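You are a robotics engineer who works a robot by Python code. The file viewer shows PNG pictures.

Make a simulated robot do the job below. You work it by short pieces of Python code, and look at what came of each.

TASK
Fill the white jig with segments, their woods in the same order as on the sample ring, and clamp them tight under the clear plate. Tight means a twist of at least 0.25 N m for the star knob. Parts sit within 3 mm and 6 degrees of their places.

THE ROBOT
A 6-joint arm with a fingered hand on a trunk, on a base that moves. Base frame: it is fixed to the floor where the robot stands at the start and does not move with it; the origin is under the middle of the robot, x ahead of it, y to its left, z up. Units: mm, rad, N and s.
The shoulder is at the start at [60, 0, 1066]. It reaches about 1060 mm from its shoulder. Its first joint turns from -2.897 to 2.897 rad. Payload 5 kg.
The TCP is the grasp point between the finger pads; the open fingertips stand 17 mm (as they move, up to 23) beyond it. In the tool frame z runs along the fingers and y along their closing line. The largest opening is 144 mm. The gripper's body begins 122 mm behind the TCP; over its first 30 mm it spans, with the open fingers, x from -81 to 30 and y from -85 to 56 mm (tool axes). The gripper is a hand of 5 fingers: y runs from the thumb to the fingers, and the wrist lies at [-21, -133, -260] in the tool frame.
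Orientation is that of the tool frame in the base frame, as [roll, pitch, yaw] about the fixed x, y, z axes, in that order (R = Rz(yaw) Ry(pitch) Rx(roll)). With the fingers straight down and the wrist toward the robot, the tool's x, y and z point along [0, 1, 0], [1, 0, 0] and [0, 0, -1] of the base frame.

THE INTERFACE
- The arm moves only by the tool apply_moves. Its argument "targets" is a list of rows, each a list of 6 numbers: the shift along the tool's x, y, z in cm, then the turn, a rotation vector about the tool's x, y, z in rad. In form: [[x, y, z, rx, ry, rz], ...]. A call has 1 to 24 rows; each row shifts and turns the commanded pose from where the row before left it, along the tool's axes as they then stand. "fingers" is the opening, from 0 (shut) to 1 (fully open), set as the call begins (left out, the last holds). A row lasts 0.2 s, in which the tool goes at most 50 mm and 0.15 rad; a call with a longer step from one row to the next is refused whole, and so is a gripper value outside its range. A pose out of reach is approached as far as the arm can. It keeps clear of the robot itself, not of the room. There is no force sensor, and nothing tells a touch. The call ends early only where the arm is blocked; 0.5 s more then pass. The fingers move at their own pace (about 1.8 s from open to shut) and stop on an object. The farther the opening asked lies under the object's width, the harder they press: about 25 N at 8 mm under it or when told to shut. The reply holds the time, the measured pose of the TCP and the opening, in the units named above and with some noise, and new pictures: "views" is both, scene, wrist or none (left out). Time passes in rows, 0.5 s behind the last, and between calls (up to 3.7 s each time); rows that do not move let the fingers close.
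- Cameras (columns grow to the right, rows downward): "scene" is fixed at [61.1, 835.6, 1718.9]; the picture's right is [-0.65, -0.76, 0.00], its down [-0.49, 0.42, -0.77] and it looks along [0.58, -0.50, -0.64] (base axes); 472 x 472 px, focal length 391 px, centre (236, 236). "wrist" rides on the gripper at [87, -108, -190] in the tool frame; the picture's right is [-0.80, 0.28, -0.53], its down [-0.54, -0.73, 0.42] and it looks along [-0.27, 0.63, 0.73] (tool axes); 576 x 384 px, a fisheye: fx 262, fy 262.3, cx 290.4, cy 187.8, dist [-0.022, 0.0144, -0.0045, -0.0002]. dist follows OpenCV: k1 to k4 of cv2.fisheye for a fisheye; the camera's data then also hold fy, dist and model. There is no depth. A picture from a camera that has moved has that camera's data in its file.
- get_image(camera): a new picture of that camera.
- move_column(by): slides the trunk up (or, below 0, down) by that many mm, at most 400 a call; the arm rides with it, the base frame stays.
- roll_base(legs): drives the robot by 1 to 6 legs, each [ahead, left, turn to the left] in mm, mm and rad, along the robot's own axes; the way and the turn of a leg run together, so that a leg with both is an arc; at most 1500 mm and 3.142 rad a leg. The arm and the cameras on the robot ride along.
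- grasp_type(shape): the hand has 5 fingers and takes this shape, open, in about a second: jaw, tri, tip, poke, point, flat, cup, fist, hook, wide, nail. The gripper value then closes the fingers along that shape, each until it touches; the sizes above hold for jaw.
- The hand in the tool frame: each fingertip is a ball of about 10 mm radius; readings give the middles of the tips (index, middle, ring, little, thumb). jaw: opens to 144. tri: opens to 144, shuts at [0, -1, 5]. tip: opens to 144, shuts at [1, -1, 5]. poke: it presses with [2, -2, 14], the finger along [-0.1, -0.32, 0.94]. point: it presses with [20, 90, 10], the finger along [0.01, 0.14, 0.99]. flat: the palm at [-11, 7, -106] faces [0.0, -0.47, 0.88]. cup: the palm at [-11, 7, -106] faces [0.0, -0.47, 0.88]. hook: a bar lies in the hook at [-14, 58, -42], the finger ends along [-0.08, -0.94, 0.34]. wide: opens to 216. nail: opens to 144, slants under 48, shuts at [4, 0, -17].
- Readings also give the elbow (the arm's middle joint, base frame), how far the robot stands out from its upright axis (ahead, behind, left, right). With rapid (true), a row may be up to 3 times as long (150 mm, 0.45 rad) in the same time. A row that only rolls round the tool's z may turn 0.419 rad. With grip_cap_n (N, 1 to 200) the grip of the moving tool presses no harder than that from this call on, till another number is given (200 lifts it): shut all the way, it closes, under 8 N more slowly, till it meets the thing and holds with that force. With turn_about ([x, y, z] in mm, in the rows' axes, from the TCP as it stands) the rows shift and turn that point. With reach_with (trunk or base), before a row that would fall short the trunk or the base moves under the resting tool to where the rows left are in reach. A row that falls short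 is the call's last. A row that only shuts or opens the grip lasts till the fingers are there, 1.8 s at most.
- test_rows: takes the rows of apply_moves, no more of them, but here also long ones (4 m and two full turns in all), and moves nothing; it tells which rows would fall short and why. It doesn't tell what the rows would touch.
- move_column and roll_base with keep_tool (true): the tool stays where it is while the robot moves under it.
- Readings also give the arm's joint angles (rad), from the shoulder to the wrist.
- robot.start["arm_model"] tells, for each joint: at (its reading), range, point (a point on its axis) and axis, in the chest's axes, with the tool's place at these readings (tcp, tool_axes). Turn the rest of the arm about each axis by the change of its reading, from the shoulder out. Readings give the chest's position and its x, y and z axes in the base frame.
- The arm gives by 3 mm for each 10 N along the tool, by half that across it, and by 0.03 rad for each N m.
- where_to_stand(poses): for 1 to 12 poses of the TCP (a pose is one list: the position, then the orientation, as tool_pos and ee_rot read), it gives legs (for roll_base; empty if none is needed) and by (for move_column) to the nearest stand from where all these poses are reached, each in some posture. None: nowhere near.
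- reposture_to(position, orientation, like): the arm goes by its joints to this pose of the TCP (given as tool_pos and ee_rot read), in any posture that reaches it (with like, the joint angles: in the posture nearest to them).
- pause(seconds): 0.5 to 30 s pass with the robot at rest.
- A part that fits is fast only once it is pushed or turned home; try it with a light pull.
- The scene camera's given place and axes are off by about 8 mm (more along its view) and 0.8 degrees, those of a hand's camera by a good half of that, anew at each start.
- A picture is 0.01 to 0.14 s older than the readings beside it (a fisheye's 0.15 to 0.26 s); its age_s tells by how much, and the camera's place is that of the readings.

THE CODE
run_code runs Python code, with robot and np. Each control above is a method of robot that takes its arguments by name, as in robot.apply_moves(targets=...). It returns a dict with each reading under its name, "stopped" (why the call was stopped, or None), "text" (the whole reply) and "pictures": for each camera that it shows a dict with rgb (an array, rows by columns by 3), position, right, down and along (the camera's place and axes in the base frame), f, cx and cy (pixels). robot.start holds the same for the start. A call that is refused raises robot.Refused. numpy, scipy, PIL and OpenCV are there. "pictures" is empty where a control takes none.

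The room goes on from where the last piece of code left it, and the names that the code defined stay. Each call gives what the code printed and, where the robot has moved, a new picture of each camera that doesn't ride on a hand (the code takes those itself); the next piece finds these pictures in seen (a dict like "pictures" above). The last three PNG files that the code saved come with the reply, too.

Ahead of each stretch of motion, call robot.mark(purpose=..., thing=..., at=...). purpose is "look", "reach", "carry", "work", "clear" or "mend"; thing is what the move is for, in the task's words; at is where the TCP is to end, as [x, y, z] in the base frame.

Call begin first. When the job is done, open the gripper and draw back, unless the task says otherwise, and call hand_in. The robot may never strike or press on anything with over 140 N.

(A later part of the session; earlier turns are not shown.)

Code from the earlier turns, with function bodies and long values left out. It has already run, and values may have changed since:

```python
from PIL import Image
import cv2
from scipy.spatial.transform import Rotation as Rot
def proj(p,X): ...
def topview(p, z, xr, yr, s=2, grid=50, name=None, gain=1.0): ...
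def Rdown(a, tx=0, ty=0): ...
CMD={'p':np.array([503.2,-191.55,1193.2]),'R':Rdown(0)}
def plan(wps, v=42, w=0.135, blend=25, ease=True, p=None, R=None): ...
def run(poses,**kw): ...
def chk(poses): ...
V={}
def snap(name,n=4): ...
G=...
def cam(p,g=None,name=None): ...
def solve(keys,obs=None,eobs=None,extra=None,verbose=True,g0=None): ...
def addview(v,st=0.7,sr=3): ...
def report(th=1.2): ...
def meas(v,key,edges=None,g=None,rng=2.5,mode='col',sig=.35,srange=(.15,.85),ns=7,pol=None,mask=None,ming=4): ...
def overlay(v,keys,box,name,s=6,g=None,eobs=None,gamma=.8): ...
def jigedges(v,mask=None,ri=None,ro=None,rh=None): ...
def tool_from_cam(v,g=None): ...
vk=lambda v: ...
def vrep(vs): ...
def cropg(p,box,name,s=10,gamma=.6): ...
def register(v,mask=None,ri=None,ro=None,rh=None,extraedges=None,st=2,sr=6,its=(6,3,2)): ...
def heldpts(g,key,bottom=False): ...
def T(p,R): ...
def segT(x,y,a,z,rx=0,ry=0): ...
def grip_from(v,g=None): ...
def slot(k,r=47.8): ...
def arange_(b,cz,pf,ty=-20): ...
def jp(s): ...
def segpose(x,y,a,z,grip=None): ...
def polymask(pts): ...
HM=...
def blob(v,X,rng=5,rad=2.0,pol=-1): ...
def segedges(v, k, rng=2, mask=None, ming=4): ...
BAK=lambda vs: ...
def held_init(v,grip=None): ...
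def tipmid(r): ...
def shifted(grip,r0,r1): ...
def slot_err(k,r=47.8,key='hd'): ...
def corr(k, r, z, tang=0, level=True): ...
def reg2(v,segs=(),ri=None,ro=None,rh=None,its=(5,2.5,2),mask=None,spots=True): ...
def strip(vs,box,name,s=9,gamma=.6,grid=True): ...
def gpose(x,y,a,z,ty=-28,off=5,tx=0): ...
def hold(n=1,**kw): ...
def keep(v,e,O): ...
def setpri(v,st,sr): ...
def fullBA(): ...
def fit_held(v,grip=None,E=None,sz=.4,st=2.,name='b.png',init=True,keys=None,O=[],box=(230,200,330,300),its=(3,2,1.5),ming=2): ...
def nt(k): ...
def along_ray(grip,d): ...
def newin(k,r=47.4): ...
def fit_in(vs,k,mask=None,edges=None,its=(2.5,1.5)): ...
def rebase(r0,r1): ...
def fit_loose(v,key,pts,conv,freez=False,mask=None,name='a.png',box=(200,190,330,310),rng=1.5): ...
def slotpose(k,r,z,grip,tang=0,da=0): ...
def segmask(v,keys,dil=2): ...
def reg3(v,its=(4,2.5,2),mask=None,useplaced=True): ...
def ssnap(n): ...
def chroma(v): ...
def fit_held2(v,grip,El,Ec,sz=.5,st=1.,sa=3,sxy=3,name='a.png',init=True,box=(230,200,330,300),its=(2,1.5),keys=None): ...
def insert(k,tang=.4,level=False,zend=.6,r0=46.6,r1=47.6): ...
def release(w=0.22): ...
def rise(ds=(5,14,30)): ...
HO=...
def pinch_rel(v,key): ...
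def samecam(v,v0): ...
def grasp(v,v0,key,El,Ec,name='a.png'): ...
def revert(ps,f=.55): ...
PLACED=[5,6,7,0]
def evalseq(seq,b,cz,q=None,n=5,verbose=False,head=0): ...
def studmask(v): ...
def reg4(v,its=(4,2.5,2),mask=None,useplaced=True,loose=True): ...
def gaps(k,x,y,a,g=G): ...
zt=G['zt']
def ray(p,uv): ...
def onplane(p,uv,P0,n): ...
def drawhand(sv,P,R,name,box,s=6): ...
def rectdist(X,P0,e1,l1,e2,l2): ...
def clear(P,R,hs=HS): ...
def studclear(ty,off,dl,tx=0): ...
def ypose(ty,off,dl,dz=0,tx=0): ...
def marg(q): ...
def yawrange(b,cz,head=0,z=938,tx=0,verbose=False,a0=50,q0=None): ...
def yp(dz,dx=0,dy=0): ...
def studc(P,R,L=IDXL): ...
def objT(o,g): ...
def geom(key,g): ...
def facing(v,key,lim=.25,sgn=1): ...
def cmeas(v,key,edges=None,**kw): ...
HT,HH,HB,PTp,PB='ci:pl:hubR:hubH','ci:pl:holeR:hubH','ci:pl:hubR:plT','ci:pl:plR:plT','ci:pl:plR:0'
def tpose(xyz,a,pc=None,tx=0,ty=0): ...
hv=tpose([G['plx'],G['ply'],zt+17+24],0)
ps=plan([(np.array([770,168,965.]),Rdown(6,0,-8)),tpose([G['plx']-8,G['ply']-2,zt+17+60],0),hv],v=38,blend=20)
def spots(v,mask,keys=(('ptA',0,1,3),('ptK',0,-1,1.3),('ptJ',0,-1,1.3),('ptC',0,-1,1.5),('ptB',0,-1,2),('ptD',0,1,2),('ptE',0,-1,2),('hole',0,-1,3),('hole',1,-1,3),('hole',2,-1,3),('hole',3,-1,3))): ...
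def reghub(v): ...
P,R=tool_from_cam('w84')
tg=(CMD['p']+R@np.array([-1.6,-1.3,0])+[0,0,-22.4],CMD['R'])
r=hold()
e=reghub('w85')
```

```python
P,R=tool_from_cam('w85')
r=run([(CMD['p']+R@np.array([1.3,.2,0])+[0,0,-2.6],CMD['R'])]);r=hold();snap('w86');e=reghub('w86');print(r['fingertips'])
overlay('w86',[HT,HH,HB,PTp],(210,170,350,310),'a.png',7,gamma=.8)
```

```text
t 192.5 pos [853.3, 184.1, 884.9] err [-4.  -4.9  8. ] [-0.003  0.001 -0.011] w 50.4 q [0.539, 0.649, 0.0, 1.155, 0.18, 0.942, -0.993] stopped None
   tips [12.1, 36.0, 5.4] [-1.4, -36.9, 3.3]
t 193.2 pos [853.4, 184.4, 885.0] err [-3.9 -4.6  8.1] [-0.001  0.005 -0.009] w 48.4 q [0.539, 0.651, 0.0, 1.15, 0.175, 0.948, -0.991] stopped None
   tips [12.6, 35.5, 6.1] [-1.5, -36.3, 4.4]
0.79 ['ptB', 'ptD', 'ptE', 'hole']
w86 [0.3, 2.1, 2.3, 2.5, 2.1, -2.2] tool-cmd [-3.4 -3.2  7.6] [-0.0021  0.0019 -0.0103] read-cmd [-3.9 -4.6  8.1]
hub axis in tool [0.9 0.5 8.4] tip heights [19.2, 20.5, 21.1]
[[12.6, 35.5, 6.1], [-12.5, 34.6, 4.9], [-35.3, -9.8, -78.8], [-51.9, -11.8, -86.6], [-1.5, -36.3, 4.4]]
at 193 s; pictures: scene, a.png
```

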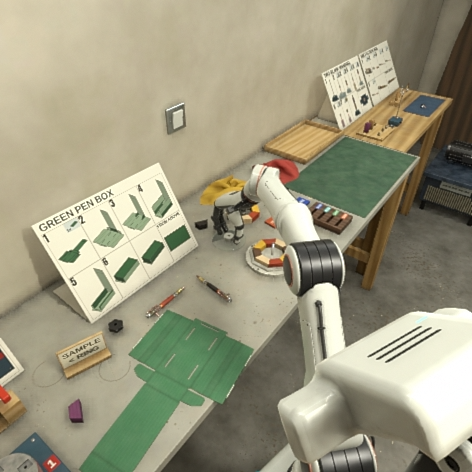

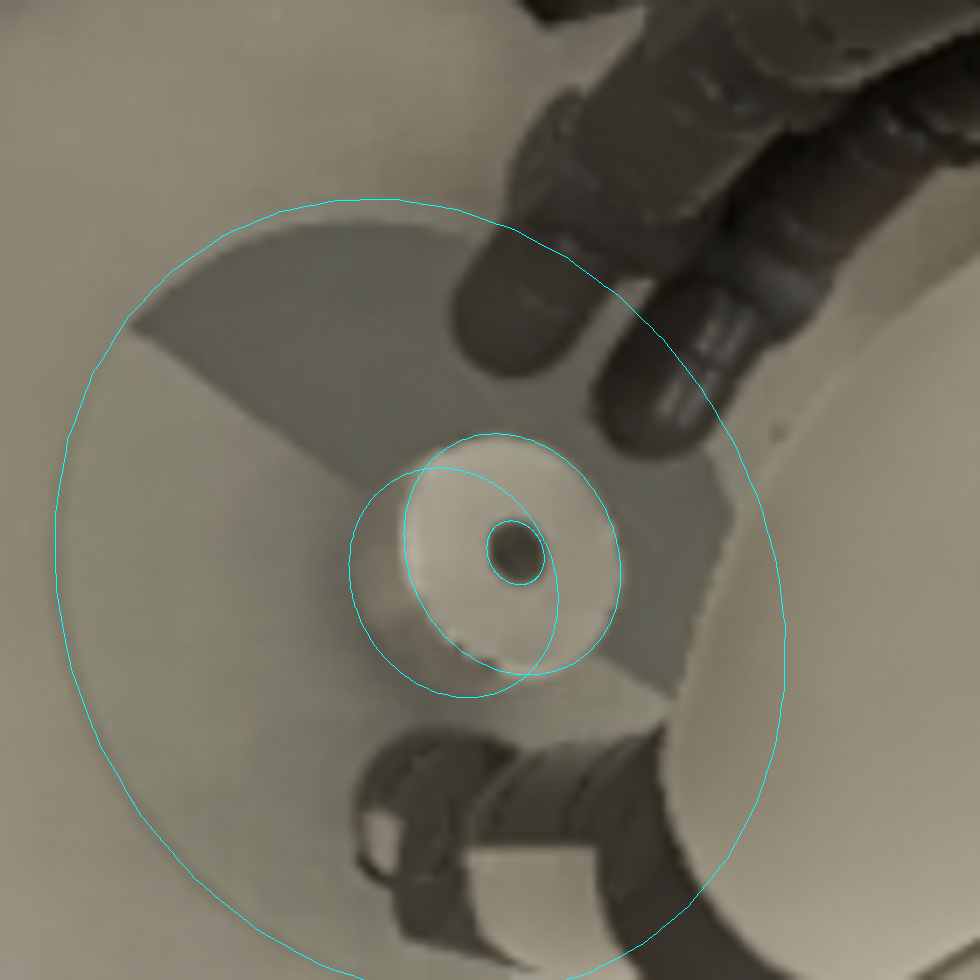

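```python
R1=CMD['R']@Rot.from_euler('x',-1.5,degrees=True).as_matrix();pv=np.array([0,30,5.5])
p1=CMD['p']+CMD['R']@pv-R1@pv+[0,0,4.2]+CMD['R']@np.array([.3,.2,0])
r=run([(p1,R1)])
r=hold(1,fingers=0.16);r=hold();snap('w87');print(r['fingertips'])
addview('w87',2,6)
overlay('w87',[HT,HH,HB,PTp],(210,170,350,310),'a.png',7,gamma=.8)
```

```text
t 193.9 pos [852.3, 186.1, 886.2] err [-5.1 -3.2  5.9] [ 0.002  0.005 -0.011] w 51.8 q [0.545, 0.63, 0.0, 1.192, 0.229, 0.908, -1.019] stopped None
   tips [12.0, 34.8, 6.1] [1.0, -36.9, 4.3]
t 195.2 pos [852.3, 187.0, 884.2] err [-5.1 -2.3  3.9] [ 0.003  0.004 -0.012] w 29.3 q [0.545, 0.628, 0.0, 1.197, 0.232, 0.904, -1.021] stopped None
   tips [12.2, 23.6, 4.5] [-0.7, -20.9, 3.2]
t 195.9 pos [852.3, 186.8, 884.5] err [-5.1 -2.5  4.2] [ 0.003  0.003 -0.012] w 28.8 q [0.545, 0.628, 0.0, 1.197, 0.232, 0.902, -1.019] stopped None
   tips [12.7, 24.2, 5.4] [0.4, -22.2, 3.2]
[[12.7, 24.2, 5.4], [-11.5, 22.8, 4.5], [-35.9, -7.3, -91.9], [-52.7, -8.1, -100.3], [0.4, -22.2, 3.2]]
at 196 s; pictures: scene, a.png
```

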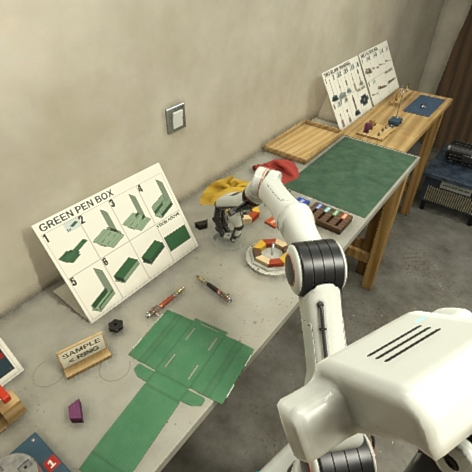

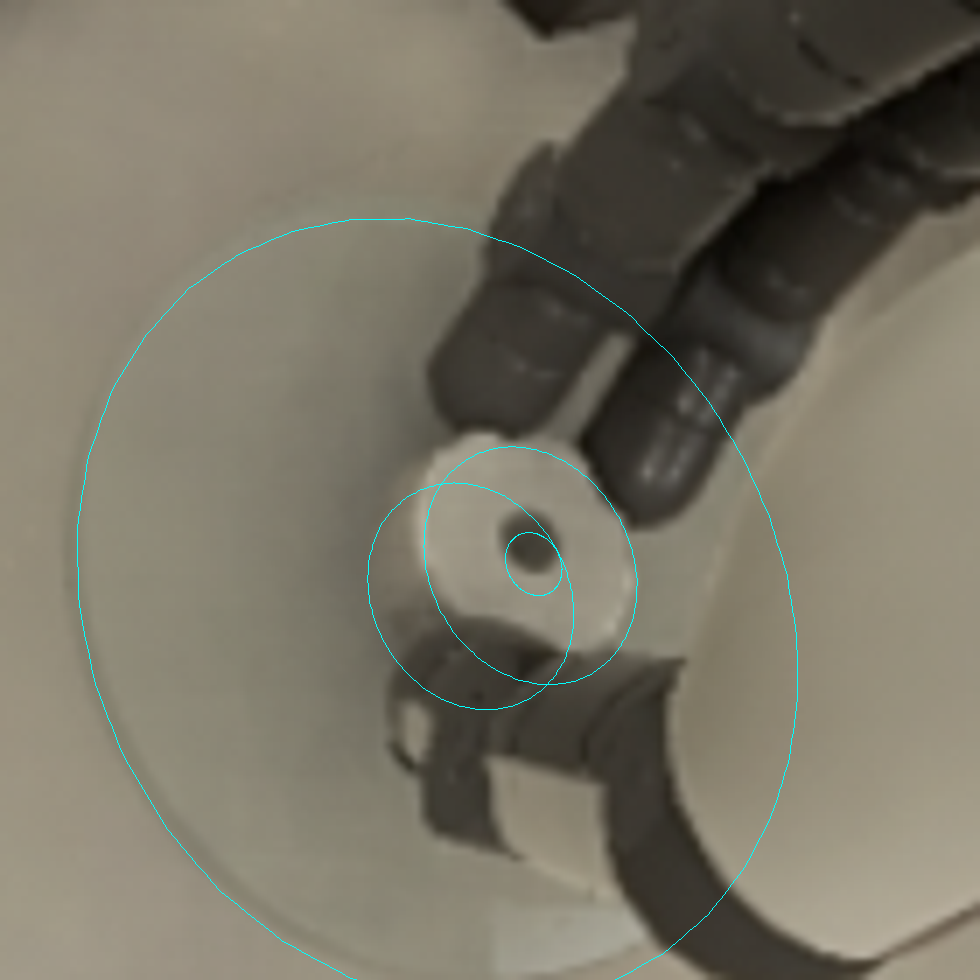

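```python
def darkmask(v,th=62,dil=2):
    im=cv2.GaussianBlur(V[v]['rgb'].astype(np.float32).mean(2),(0,0),.7);m=(im<th).astype(np.uint8)
    n,l,st,_=cv2.connectedComponentsWithStats(m);m=np.isin(l,[i for i in range(1,n) if st[i,4]>300]).astype(np.uint8)
    return cv2.dilate(m,np.ones((2*dil+1,2*dil+1),np.uint8))>0
v='w87'
for i in range(6): G['w87_%d'%i]=G['w86_%d'%i]
for rg in (3,2):
    e=meas(v,'ro',pol=-1,mask=HO,rng=rg)+sum([meas(v,'in%d'%k,mask=HO,rng=rg,sig=.6,ns=5) for k in (0,1,7)],[])
    O=spots(v,HO);s=solve(vk(v),O,e,verbose=False)
print([o[1] for o in O]);vrep([v])
DM=darkmask(v,55)
PK=['plx','ply','plz','plrx','plry']
def fit_plate(v,sz=.5,st=1.,sxy=3,its=(4,2,1.5),name='a.png',disc=False,box=(210,170,350,310),s=7):
    g0={k:G[k] for k in PK};sg=dict(plx=sxy,ply=sxy,plz=sz,plrx=st,plry=st);ex=lambda g:np.array([(g[k]-g0[k])/sg[k] for k in PK])
    for n,rg in enumerate(its):
        e=cmeas(v,HT,rng=rg,pol=-1,ming=3,mask=DM,sig=.5)+cmeas(v,HH,rng=rg,pol=1,ming=3)
        solve(PK,[],e,extra=ex,verbose=n==len(its)-1)
    overlay(v,[HT,HH,HB,PTp,PB],box,name,s,gamma=.8,eobs=e)
    return np.linalg.inv(T(*tool_from_cam(v)))@objT('pl',G)
G['plT']=7.5
GP=fit_plate(v,sz=.3,st=.5);print(GP.round(3))
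P,R=tool_from_cam(v);print('tip heights',[round(float((P+R@np.array(V[v]['r']['fingertips'][i]))[2]-zt),1) for i in (0,1,4)],'radii',[round(float(np.linalg.norm((P+R@np.array(V[v]['r']['fingertips'][i]))[:2]-[G['plx'],G['ply']])),1) for i in (0,1,4)])
```

```text
['ptB', 'ptD', 'ptE', 'hole']
w87 [-0.2, 1.6, 0.8, 0.6, 4.9, -4.4] tool-cmd [-4.  -2.1  4.4] [-0.0038 -0.0022 -0.0099] read-cmd [-5.1 -2.5  4.2]
rms 0.48 n 56 plx=856.6(0.3) ply=186.5(0.3) plz=859.2(0.3) plrx=-0.3(0.5) plry=0.0(0.5)
[[ 1.0000e-02  1.0000e+00  1.0000e-03 -5.3600e-01]
 [ 1.0000e+00 -1.0000e-02  2.9000e-02  2.5150e+00]
 [ 2.9000e-02  1.0000e-03 -1.0000e+00  2.5612e+01]
 [ 0.0000e+00  0.0000e+00  0.0000e+00  1.0000e+00]]
tip heights [20.8, 21.8, 21.8] radii [25.0, 22.5, 25.4]
at 196 s; pictures: a.png
```

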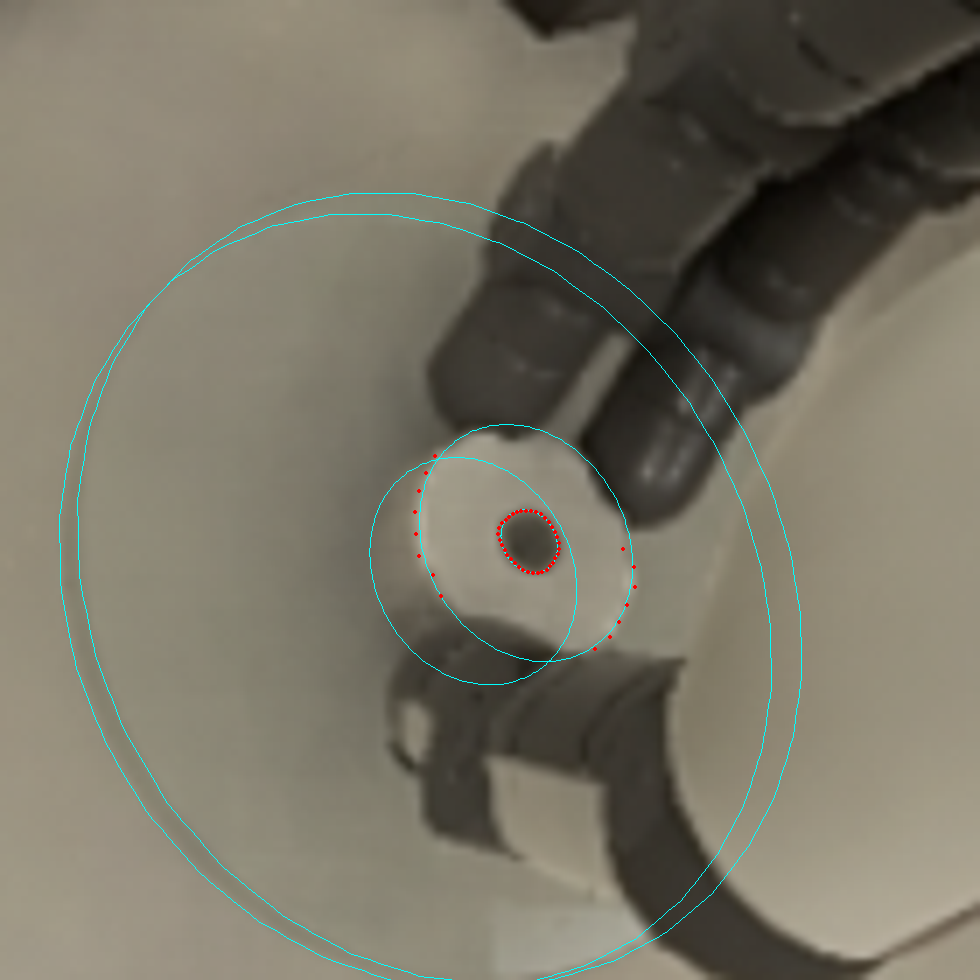

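```python
robot.mark(purpose='carry',thing='clear plate',at=[693,140,920])
r=run(rise((3,8)));r=hold();snap('w88');print(r['fingertips'])
def plate_init(v,grip):
    M=T(*tool_from_cam(v))@grip;rv=np.cross([0,0,1],M[:3,2]);G.update(plx=M[0,3],ply=M[1,3],plz=M[2,3],plrx=np.degrees(rv[0]),plry=np.degrees(rv[1]));print('pred',[round(float(G[k]),1) for k in PK])
addview('w88',2,6)
for i in range(6): G['w88_%d'%i]=G['w87_%d'%i]
plate_init('w88',GP);M=fit_plate('w88',sz=1,st=1);print(M.round(3))
strip(['w87','w88'],(205,185,335,320),'b.png',5,gamma=.9)
```

```text
t 196.8 pos [851.4, 185.3, 894.1] err [-6.  -4.   5.8] [ 0.003  0.004 -0.012] w 28.6 q [0.546, 0.623, 0.0, 1.183, 0.218, 0.923, -1.014] stopped None
   tips [13.3, 23.1, 5.1] [-0.4, -21.8, 3.3]
t 197.1 pos [851.5, 185.2, 894.0] err [-5.9 -4.1  5.7] [ 0.003  0.004 -0.012] w 28.6 q [0.546, 0.623, 0.0, 1.183, 0.218, 0.923, -1.014] stopped None
   tips [13.3, 23.1, 5.1] [-0.4, -21.8, 3.3]
[[13.3, 23.1, 5.1], [-13.6, 23.4, 5.6], [-35.4, -5.7, -93.4], [-52.7, -8.1, -100.3], [-0.4, -21.8, 3.3]]
pred [855.0, 185.3, 867.4, -0.3, 0.2]
rms 0.42 n 56 plx=854.7(0.7) ply=185.2(0.6) plz=867.7(0.9) plrx=-0.6(0.9) plry=0.4(0.9)
[[ 9.0000e-03  1.0000e+00  6.0000e-03 -6.3500e-01]
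 [ 9.9900e-01 -9.0000e-03  3.3000e-02  2.3180e+00]
 [ 3.3000e-02  6.0000e-03 -9.9900e-01  2.5337e+01]
 [ 0.0000e+00  0.0000e+00  0.0000e+00  1.0000e+00]]
at 197 s; pictures: scene, a.png, b.png
```

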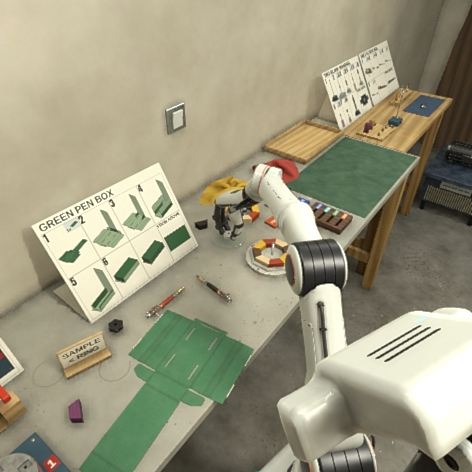

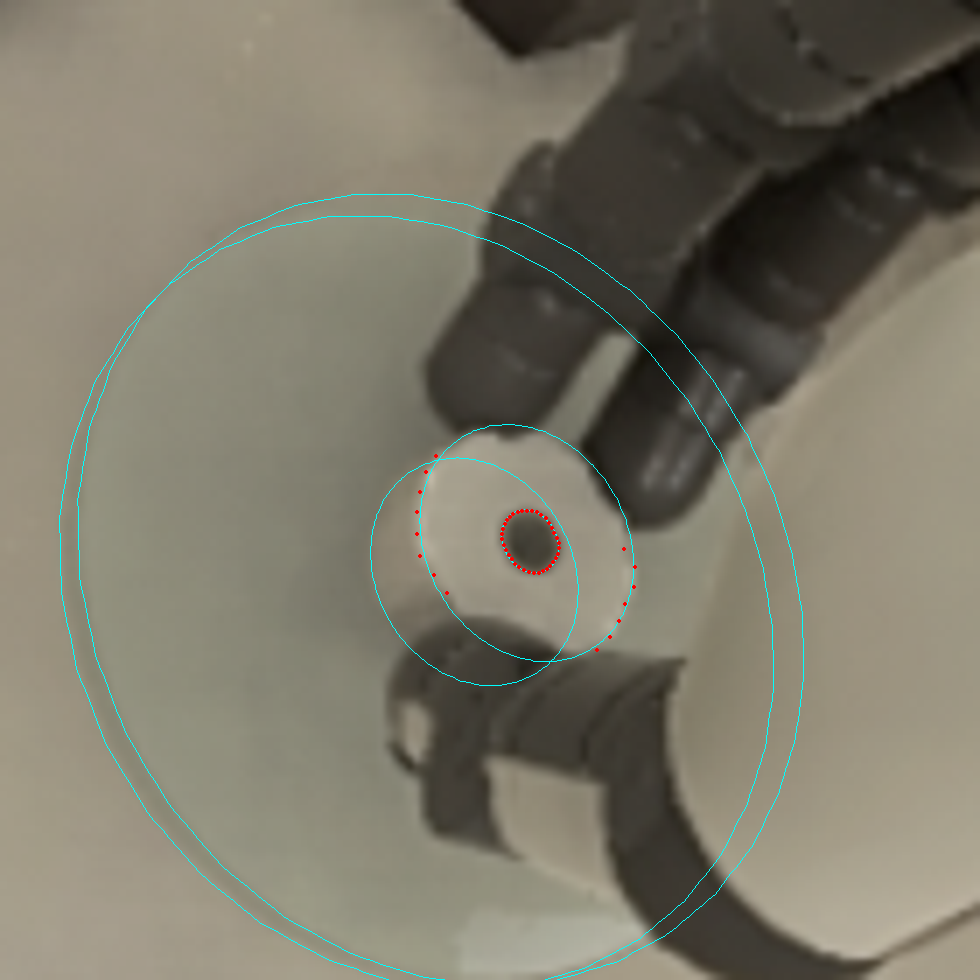

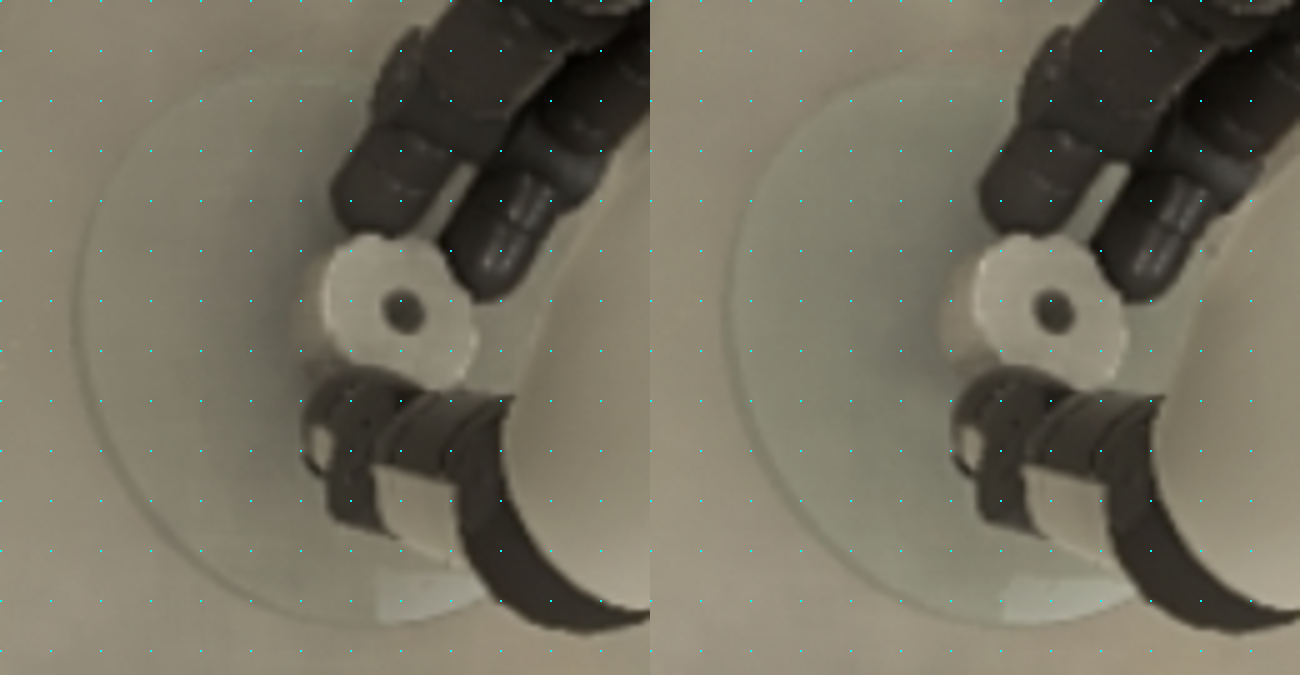

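```python
GP1=M
BIAS=np.array([-4.8,-.3,4.2])
R0=CMD['R'].copy()
def plpose(x,y,z): return np.array([x,y,z])-R0@GP[:3,3]-BIAS,R0
ps=plan([plpose(848,185,915),plpose(800,171,945),plpose(712,145,945),plpose(G['jx'],G['jy'],932.5)],v=34,blend=16);chk(ps);print([(p_+BIAS+R0@GP[:3,3]).round(0) for p_,_ in ps])
r=run(ps);r=hold();snap('w89');addview('w89',2,6);print(r['fingertips'])
overlay('w89',['ri','ro']+['in%d'%k for k in PLACED]+['hole','stud'],(170,150,370,350),'b.png',5,gamma=.8)
```

```text
rows 8 max dq 0.08 max err 0.0 min|q5| 0.95 end q [ 0.77  0.3   0.    1.52  0.31  1.05 -1.32]
[array([853., 187., 886.]), array([844., 184., 914.]), array([821., 177., 932.]), array([795., 169., 944.]), array([765., 161., 945.]), array([735., 152., 945.]), array([706., 143., 940.]), array([693., 140., 932.])]
t 199.2 pos [687.8, 138.3, 958.9] err [-7.  -2.3  5.1] [ 0.002 -0.    -0.011] w 28.5 q [0.778, 0.284, 0.0, 1.522, 0.3, 1.058, -1.318] stopped None
   tips [13.3, 23.1, 5.1] [-0.4, -21.8, 3.3]
t 199.5 pos [688.1, 138.1, 958.9] err [-6.7 -2.5  5.1] [ 0.001  0.003 -0.01 ] w 28.5 q [0.777, 0.288, 0.0, 1.517, 0.295, 1.059, -1.314] stopped None
   tips [13.3, 23.1, 5.1] [-0.4, -21.8, 3.3]
[[13.3, 23.1, 5.1], [-13.6, 23.4, 5.6], [-35.4, -5.7, -93.4], [-52.7, -8.1, -100.3], [-0.4, -21.8, 3.3]]
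at 200 s; pictures: scene, b.png
```

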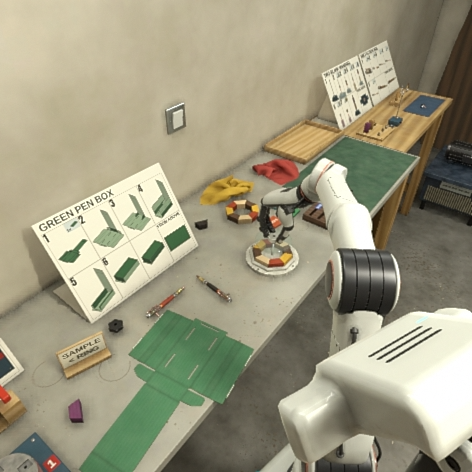

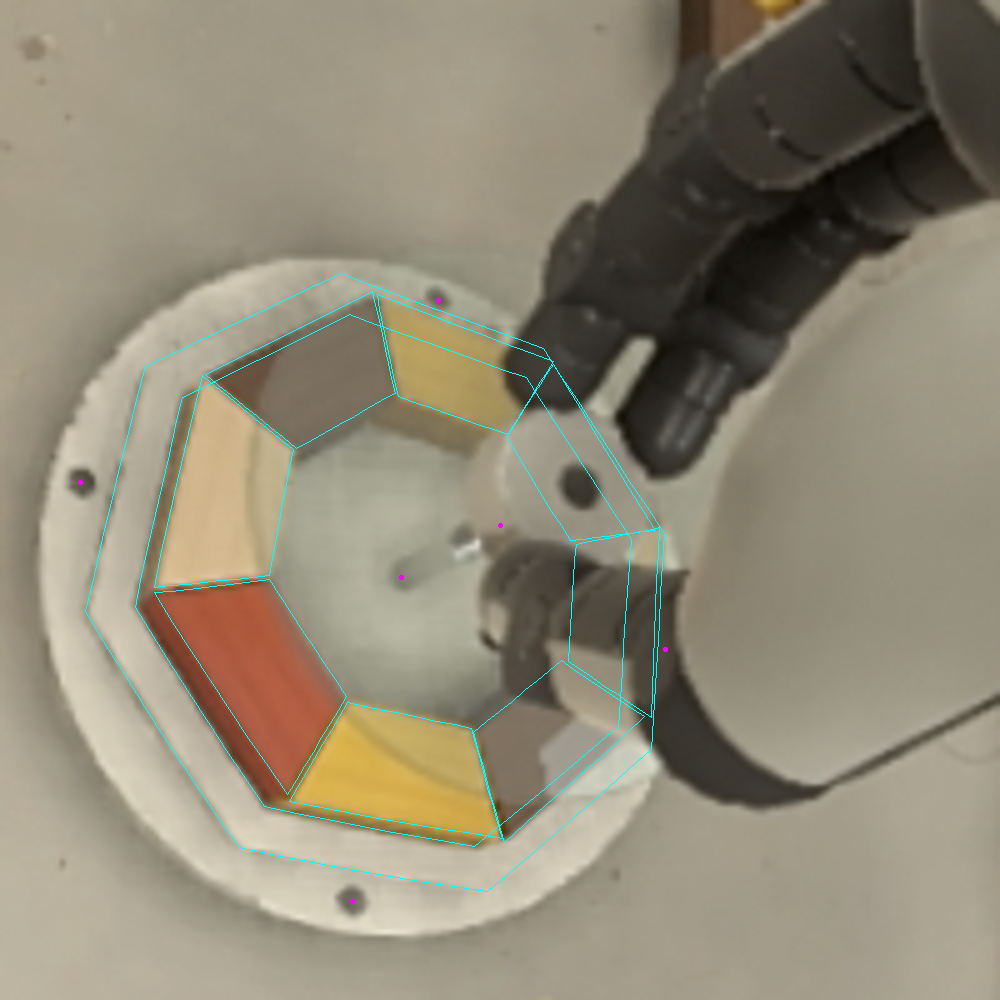

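```python
def handmask(v):
    m=np.zeros((384,576),np.uint8)
    cv2.fillPoly(m,[np.array([(268,218),(277,195),(305,160),(360,120),(576,200),(576,384),(330,330),(300,298),(280,292),(268,285),(262,268),(260,245)],np.int32)],1)
    return m>0
HMP=handmask('w89')
def regp(v,mask=None,its=(3,2,1.5)):
    mask=HMP if mask is None else mask
    addview(v,2,6)
    for rg in its:
        m=mask|segmask(v,['in%d'%k for k in PLACED],1)
        e=meas(v,'ro',pol=-1,mask=m,rng=rg,ming=3)+sum([meas(v,'in%d'%k,mask=mask,rng=min(rg,2),sig=.5,ns=5) for k in PLACED],[])
        O=spots(v,mask);s=solve(vk(v),O,e,verbose=False)
    print(np.sqrt(np.mean(s.fun**2)).round(2),len(s.fun),[o[1] for o in O]);vrep([v])
regp('w89');DM=darkmask('w89',60)
plate_init('w89',GP);M=fit_plate('w89',sz=.3,st=.5);print(M.round(3));print('hole minus stud',round(G['plx']-G['jx'],2),round(G['ply']-G['jy'],2),round(G['plz']-G['zs'],1))
ims=[]
VS=[]
for v in V:
    if v[0]=='w' and not v.endswith('c') and v+'_0' in G:
        p=cam(V[v],G,v);X=geom('stud',G)[0];uv=proj(p,X);d=np.linalg.norm(X-p['position'])
        if d<330 and 10<uv[0]<560 and 10<uv[1]<370 and not (HO|HM)[int(uv[1])-3:int(uv[1])+4,int(uv[0])-3:int(uv[0])+4].any(): VS.append(v)
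print(VS)
```

```text
0.61 152 ['ptA', 'ptJ', 'ptB', 'ptD', 'ptE', 'hole', 'hole', 'hole']
w89 [-0.4, -0.5, -0.4, -1.3, 0.8, -0.6] tool-cmd [-4.7 -0.6  5.6] [ 0.0013  0.0008 -0.0123] read-cmd [-6.7 -2.5  5.1]
pred [693.3, 139.5, 933.9, 0.0, 0.2]
rms 0.52 n 55 plx=693.3(0.3) ply=139.2(0.3) plz=933.9(0.3) plrx=-0.1(0.5) plry=0.2(0.5)
[[ 1.2000e-02  1.0000e+00  2.0000e-03 -7.5000e-01]
 [ 9.9900e-01 -1.2000e-02  3.0000e-02  2.5780e+00]
 [ 3.0000e-02  2.0000e-03 -1.0000e+00  2.5575e+01]
 [ 0.0000e+00  0.0000e+00  0.0000e+00  1.0000e+00]]
hole minus stud 0.1 -0.56 7.6
['w1', 'w2', 'w3', 'w4', 'w11', 'w21', 'w30', 'w31', 'w72']
at 200 s; pictures: a.png
```

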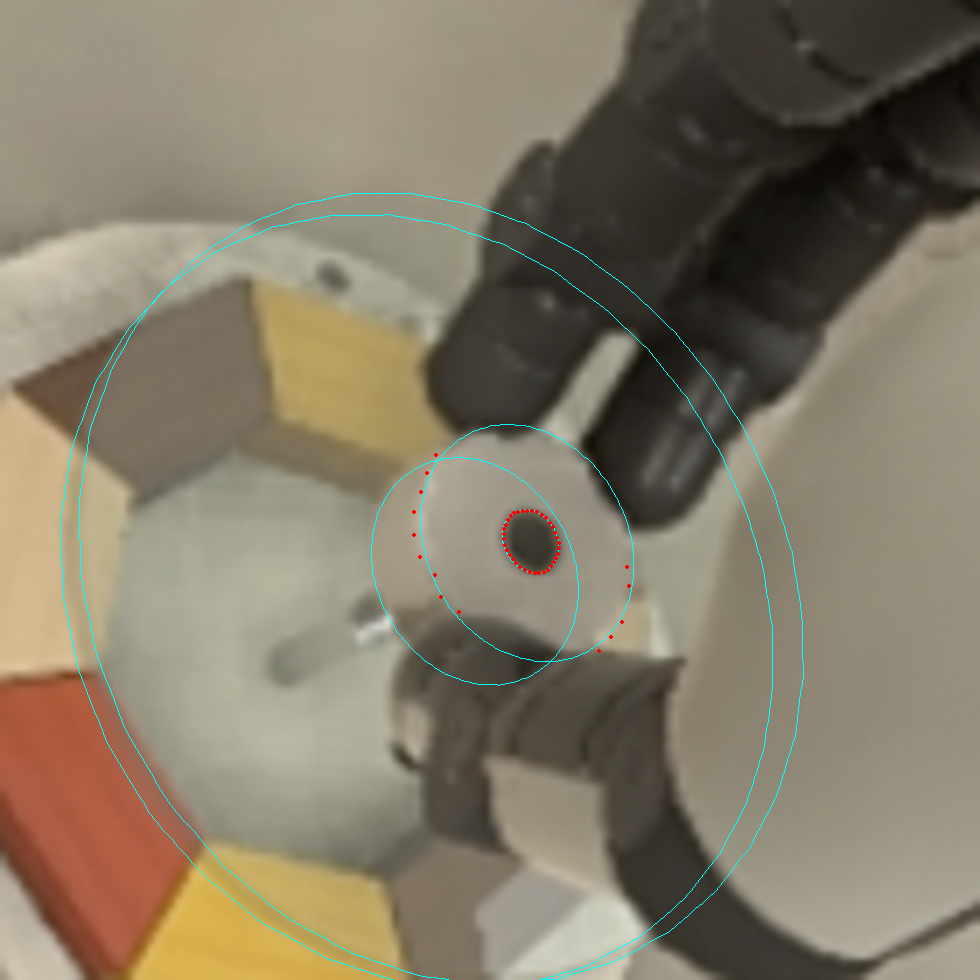

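```python
G.update(stx=G['jx'],sty=G['jy'],stz=G['zs'],strx=0.,stry=0.,stR=4.,stD=-15.)
ims=[]
for v in ['w2','w3','w11','w21','w30','w31','w72','w83']:
    c_=proj(cam(V[v],G,v),geom('stud',G)[0]).round().astype(int)
    overlay(v,['ci:st:stR:0','ci:st:stR:stD'],(c_[0]-22,c_[1]-14,c_[0]+10,c_[1]+16),'t.png',11,gamma=.9);ims.append(Image.open('t.png').copy())
o=Image.new('RGB',(352*4,660))
for i,im in enumerate(ims): o.paste(im,(i%4*352,i//4*330))
o.save('a.png')
import os;os.remove('t.png')
```

```text
at 200 s; pictures: a.png
```

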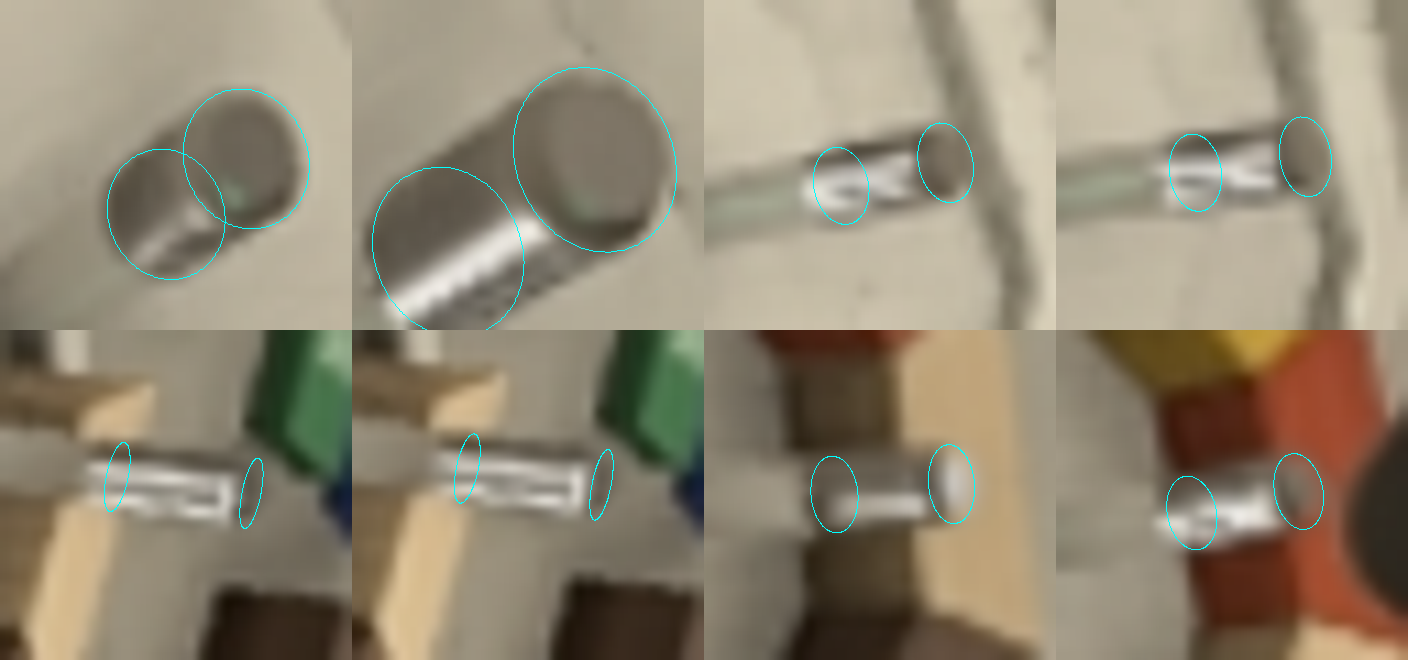

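```python
MEANERR=np.array([-6.2,-1.8,4.6])
def plcorr(z,dx=0,dy=0): return CMD['p']+[G['jx']+dx-G['plx'],G['jy']+dy-G['ply'],z-G['plz']],CMD['R']
zs=G['zs']
ps=revert([plcorr(zs+3.5),plcorr(zs+1),plcorr(zs-1),plcorr(zs-3)])
r=run(ps);r=hold();snap('w90');print(r['fingertips']);regp('w90')
def plrep(v,grip=None,**kw):
    plate_init(v,GP if grip is None else grip);M=fit_plate(v,**kw);print(M[:3,3].round(1),'hole minus stud',round(G['plx']-G['jx'],2),round(G['ply']-G['jy'],2),round(G['plz']-G['zs'],1));return M
M=plrep('w90',sz=.7,st=1.5)
strip(['w89','w90'],(205,185,335,320),'b.png',5,gamma=.9)
```

```text
t 200.8 pos [687.5, 138.7, 948.5] err [-6.9 -2.1  5. ] [ 0.001  0.003 -0.01 ] w 28.5 q [0.777, 0.291, 0.0, 1.538, 0.312, 1.037, -1.325] stopped None
   tips [13.3, 23.1, 5.1] [-0.4, -21.8, 3.3]
t 201.3 pos [687.4, 138.9, 948.3] err [-7.  -1.9  4.8] [ 0.001  0.004 -0.01 ] w 28.6 q [0.777, 0.29, 0.0, 1.538, 0.312, 1.037, -1.325] stopped None
   tips [13.3, 23.1, 5.1] [-0.4, -21.8, 3.3]
[[13.3, 23.1, 5.1], [-13.6, 23.4, 5.6], [-35.4, -5.7, -93.4], [-52.7, -8.1, -100.3], [-0.4, -21.8, 3.3]]
0.68 147 ['ptA', 'ptJ', 'ptB', 'ptD', 'ptE', 'hole', 'hole', 'hole']
w90 [0.4, -0.8, 0.4, -1.7, 0.3, -0.6] tool-cmd [-5.2 -0.6  4.9] [ 0.0009  0.0024 -0.0116] read-cmd [-7.  -1.9  4.8]
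pred [692.4, 139.6, 922.9, 0.0, 0.3]
rms 0.61 n 56 plx=692.1(0.7) ply=139.5(0.6) plz=923.1(0.7) plrx=-0.2(1.2) plry=1.0(1.3)
[-0.7  2.3 25.4] hole minus stud -1.09 -0.34 -3.3
at 201 s; pictures: scene, a.png, b.png
```

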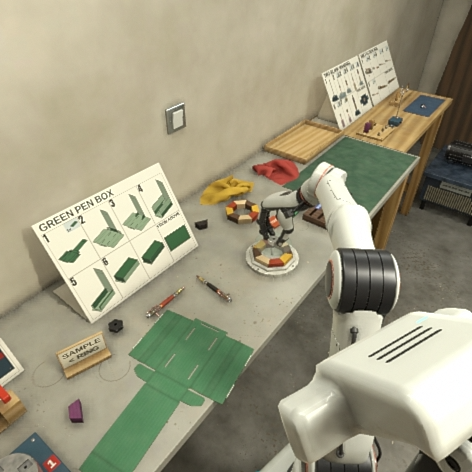

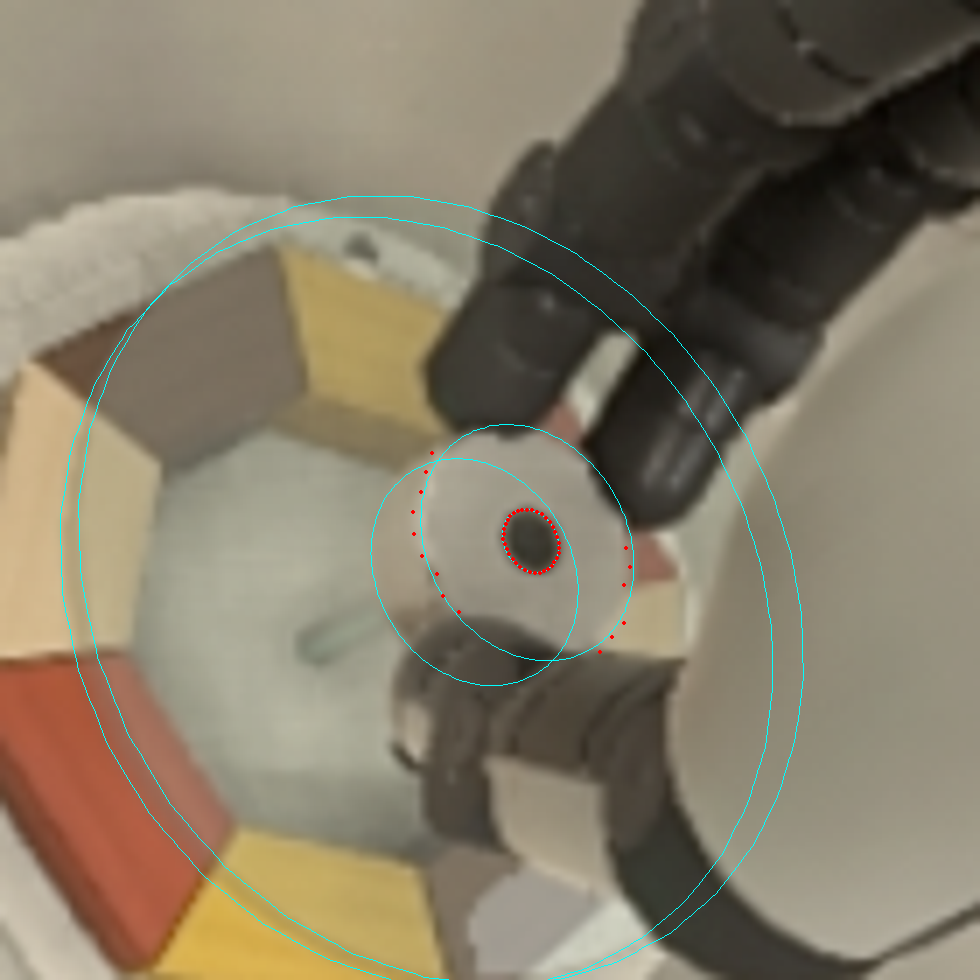

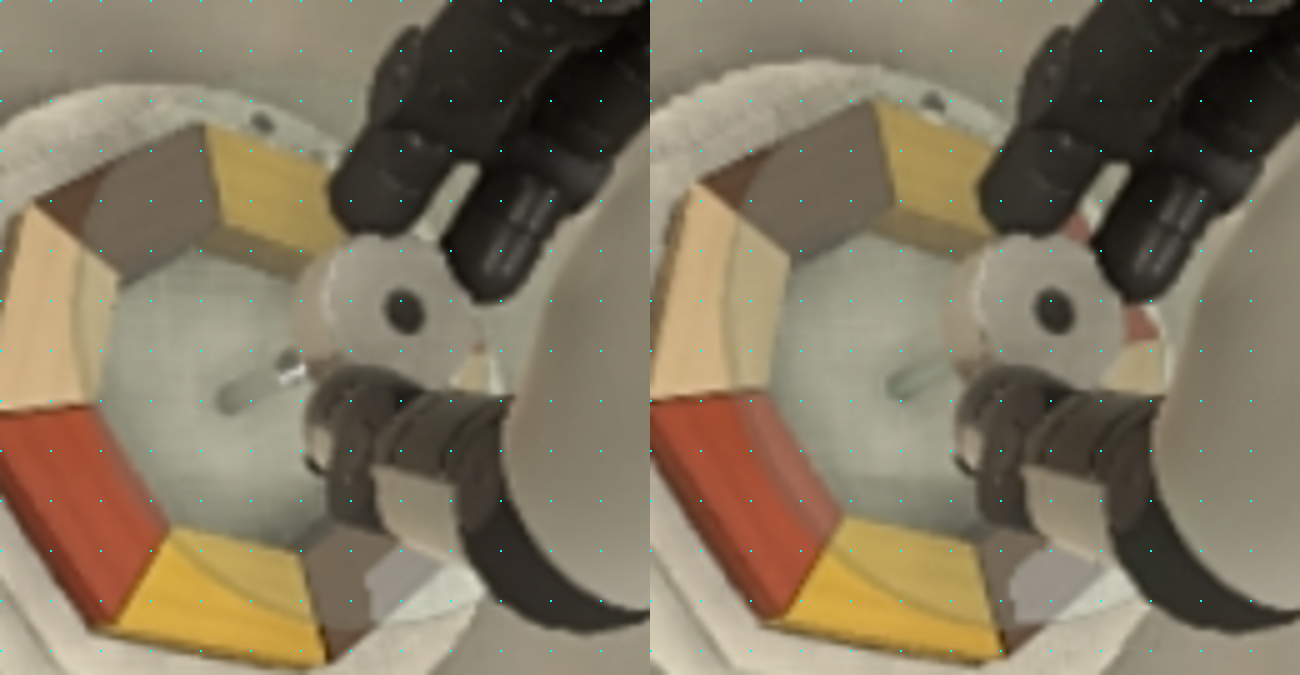

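```python
G['plx']=692.4;G['ply']=139.6;G['plz']=922.9
ps=[plcorr(zs-6),plcorr(zs-9),plcorr(zs-12)]
r=run(ps);r=hold();snap('w91');print(r['fingertips']);regp('w91');M=plrep('w91',sz=.7,st=1.)
```

```text
t 202.4 pos [689.7, 139.1, 940.4] err [-5.6 -1.9  5.5] [ 0.001  0.004 -0.01 ] w 29.1 q [0.773, 0.295, 0.0, 1.553, 0.328, 1.014, -1.328] stopped None
   tips [11.7, 23.6, 4.6] [-0.4, -21.8, 3.3]
t 202.7 pos [689.7, 139.0, 940.5] err [-5.6 -2.   5.6] [ 0.001  0.004 -0.01 ] w 29.1 q [0.773, 0.295, 0.0, 1.553, 0.326, 1.014, -1.328] stopped None
   tips [11.7, 23.6, 4.6] [-0.4, -21.8, 3.3]
[[11.7, 23.6, 4.6], [-11.8, 22.9, 4.9], [-35.4, -5.7, -93.4], [-52.7, -8.1, -100.3], [-0.4, -21.8, 3.3]]
0.62 145 ['ptA', 'ptJ', 'ptB', 'ptD', 'ptE', 'hole', 'hole', 'hole']
w91 [-0.8, 0.0, 0.1, -1.6, 1.3, -1.3] tool-cmd [-4.8  0.6  4.8] [-0.0002  0.002  -0.0122] read-cmd [-5.6 -2.   5.6]
pred [693.6, 141.0, 914.2, -0.1, 0.3]
rms 0.56 n 56 plx=693.3(0.6) ply=140.7(0.6) plz=914.7(0.7) plrx=-1.1(1.1) plry=0.1(0.9)
[-0.8  2.2 25.2] hole minus stud 0.09 0.9 -11.7
at 203 s; pictures: scene, a.png
```

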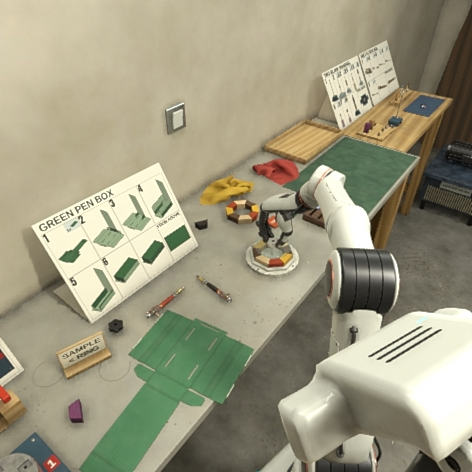

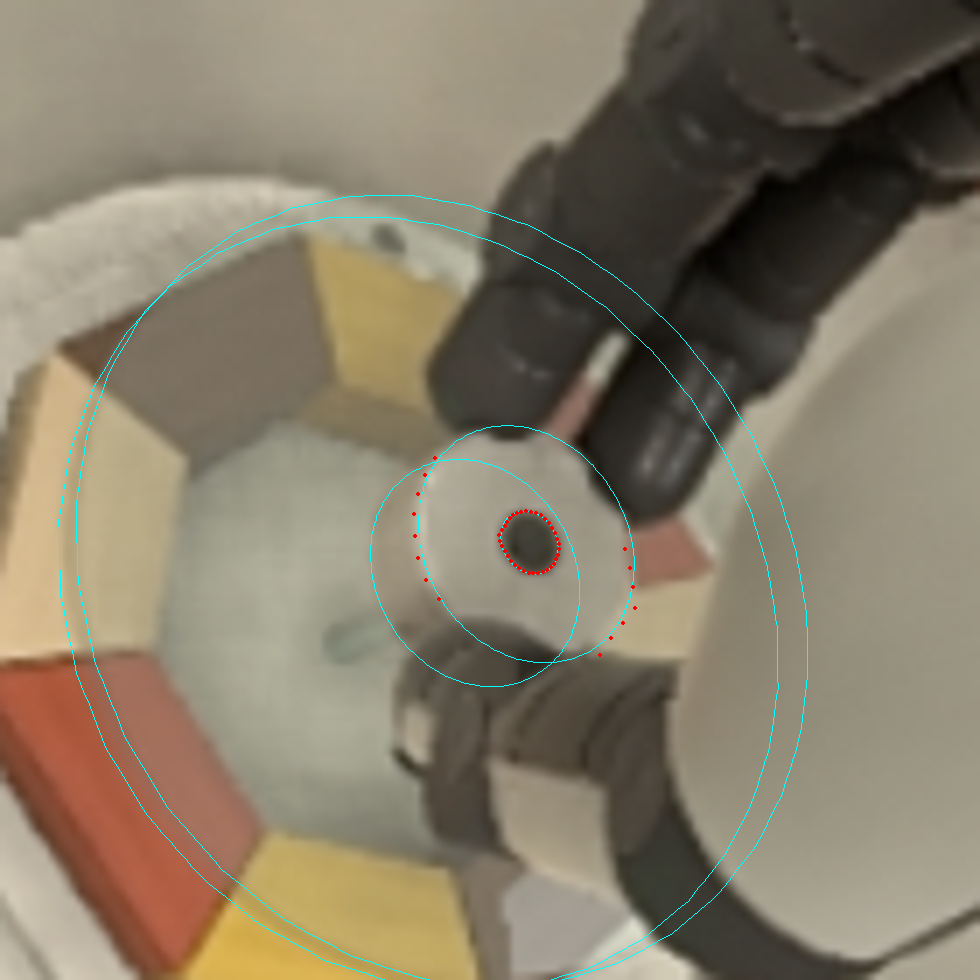

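```python
G['plz']=914.3
zr_=G['zf']+G['H'];G['plx']=G['jx']+.2;G['ply']=G['jy']+.4
ps=[plcorr(z) for z in (910,905,900,896.5,zr_-.5)]
r=run(ps);r=hold();snap('w92');print(r['fingertips']);regp('w92');M=plrep('w92',sz=.7,st=1.);print(G['plz']-zr_)
```

```text
t 204.1 pos [688.0, 138.8, 921.5] err [-7.1 -1.8  6.6] [ 0.001  0.003 -0.01 ] w 29.2 q [0.777, 0.309, 0.0, 1.583, 0.363, 0.974, -1.351] stopped None
   tips [11.7, 23.6, 4.6] [-0.4, -21.8, 3.3]
t 204.5 pos [688.0, 138.9, 921.5] err [-7.1 -1.7  6.6] [ 0.001  0.004 -0.01 ] w 29.2 q [0.775, 0.309, 0.0, 1.583, 0.361, 0.974, -1.349] stopped None
   tips [11.7, 23.6, 4.6] [-0.4, -21.8, 3.3]
[[11.7, 23.6, 4.6], [-11.8, 22.9, 4.9], [-35.4, -5.7, -93.4], [-52.7, -8.1, -100.3], [-0.4, -21.8, 3.3]]
0.66 143 ['ptA', 'ptK', 'ptJ', 'ptB', 'ptD', 'ptE', 'hole', 'hole', 'hole']
w92 [-0.6, -0.1, -0.1, -1.9, 1.7, -1.5] tool-cmd [-4.9 -0.6  6. ] [ 0.0001  0.0013 -0.0128] read-cmd [-7.1 -1.7  6.6]
pred [693.3, 139.4, 895.4, -0.0, 0.2]
rms 1.14 n 51 plx=693.5(0.8) ply=139.1(0.7) plz=896.4(1.0) plrx=-1.4(1.3) plry=-1.1(1.3)
[-0.9  2.8 24.6] hole minus stud 0.26 -0.72 -30.0
1.5509389806178433
at 205 s; pictures: scene, a.png
```

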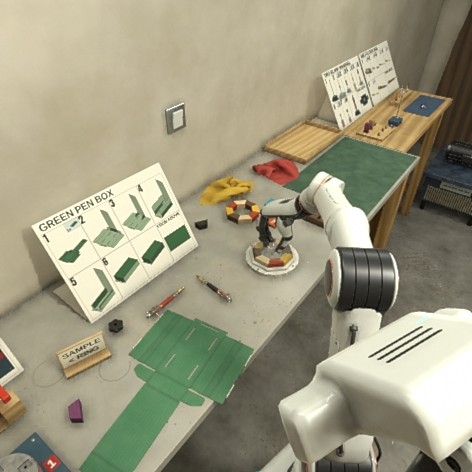

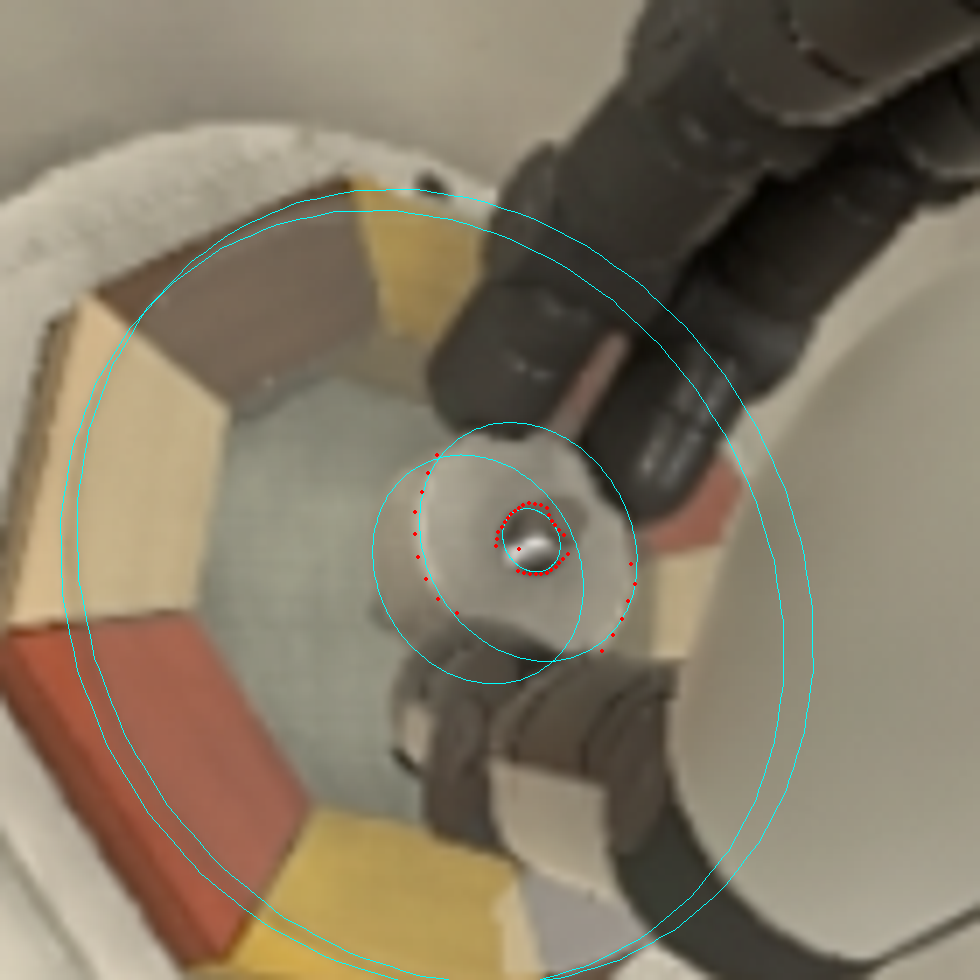

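```python
G.update(knx=757.3,kny=652.4,knz=zt,knrx=0.,knry=0.,kna=0.,knR=20.,knA=1.5,knH=25.,knh=14.,knB=10.,knhole=3.5)
KT,KB,KH,KBo='ci:kn:star:knH','ci:kn:star:knh','ci:kn:knhole:knH','ci:kn:knB:0'
ims=[]
for v in ('w73','w74','w75','w12','w27','s71'):
    p=cam(V[v],G,v);c_=proj(p,[757.3,652.4,876]).round().astype(int);h=20 if v in('w73','w74','w75') else 12
    im=Image.fromarray((255*(V[v]['rgb']/255.)**.55).astype(np.uint8)).crop((c_[0]-h,c_[1]-h,c_[0]+h,c_[1]+h)).resize((440,440),Image.BICUBIC);ims.append(im)
o=Image.new('RGB',(1320,880))
for i,im in enumerate(ims): o.paste(im,(i%3*440,i//3*440))
o.save('a.png')
ims=[topview(cam(V[v],G,v),884,(722,792),(617,687),s=6,grid=0,gain=2.0) for v in ('w73','w74','s71')]
o=Image.new('RGB',(1260,420))
for i,im in enumerate(ims): o.paste(im,(i*420,0))
o.save('b.png')
```

```text
at 205 s; pictures: a.png, b.png
```

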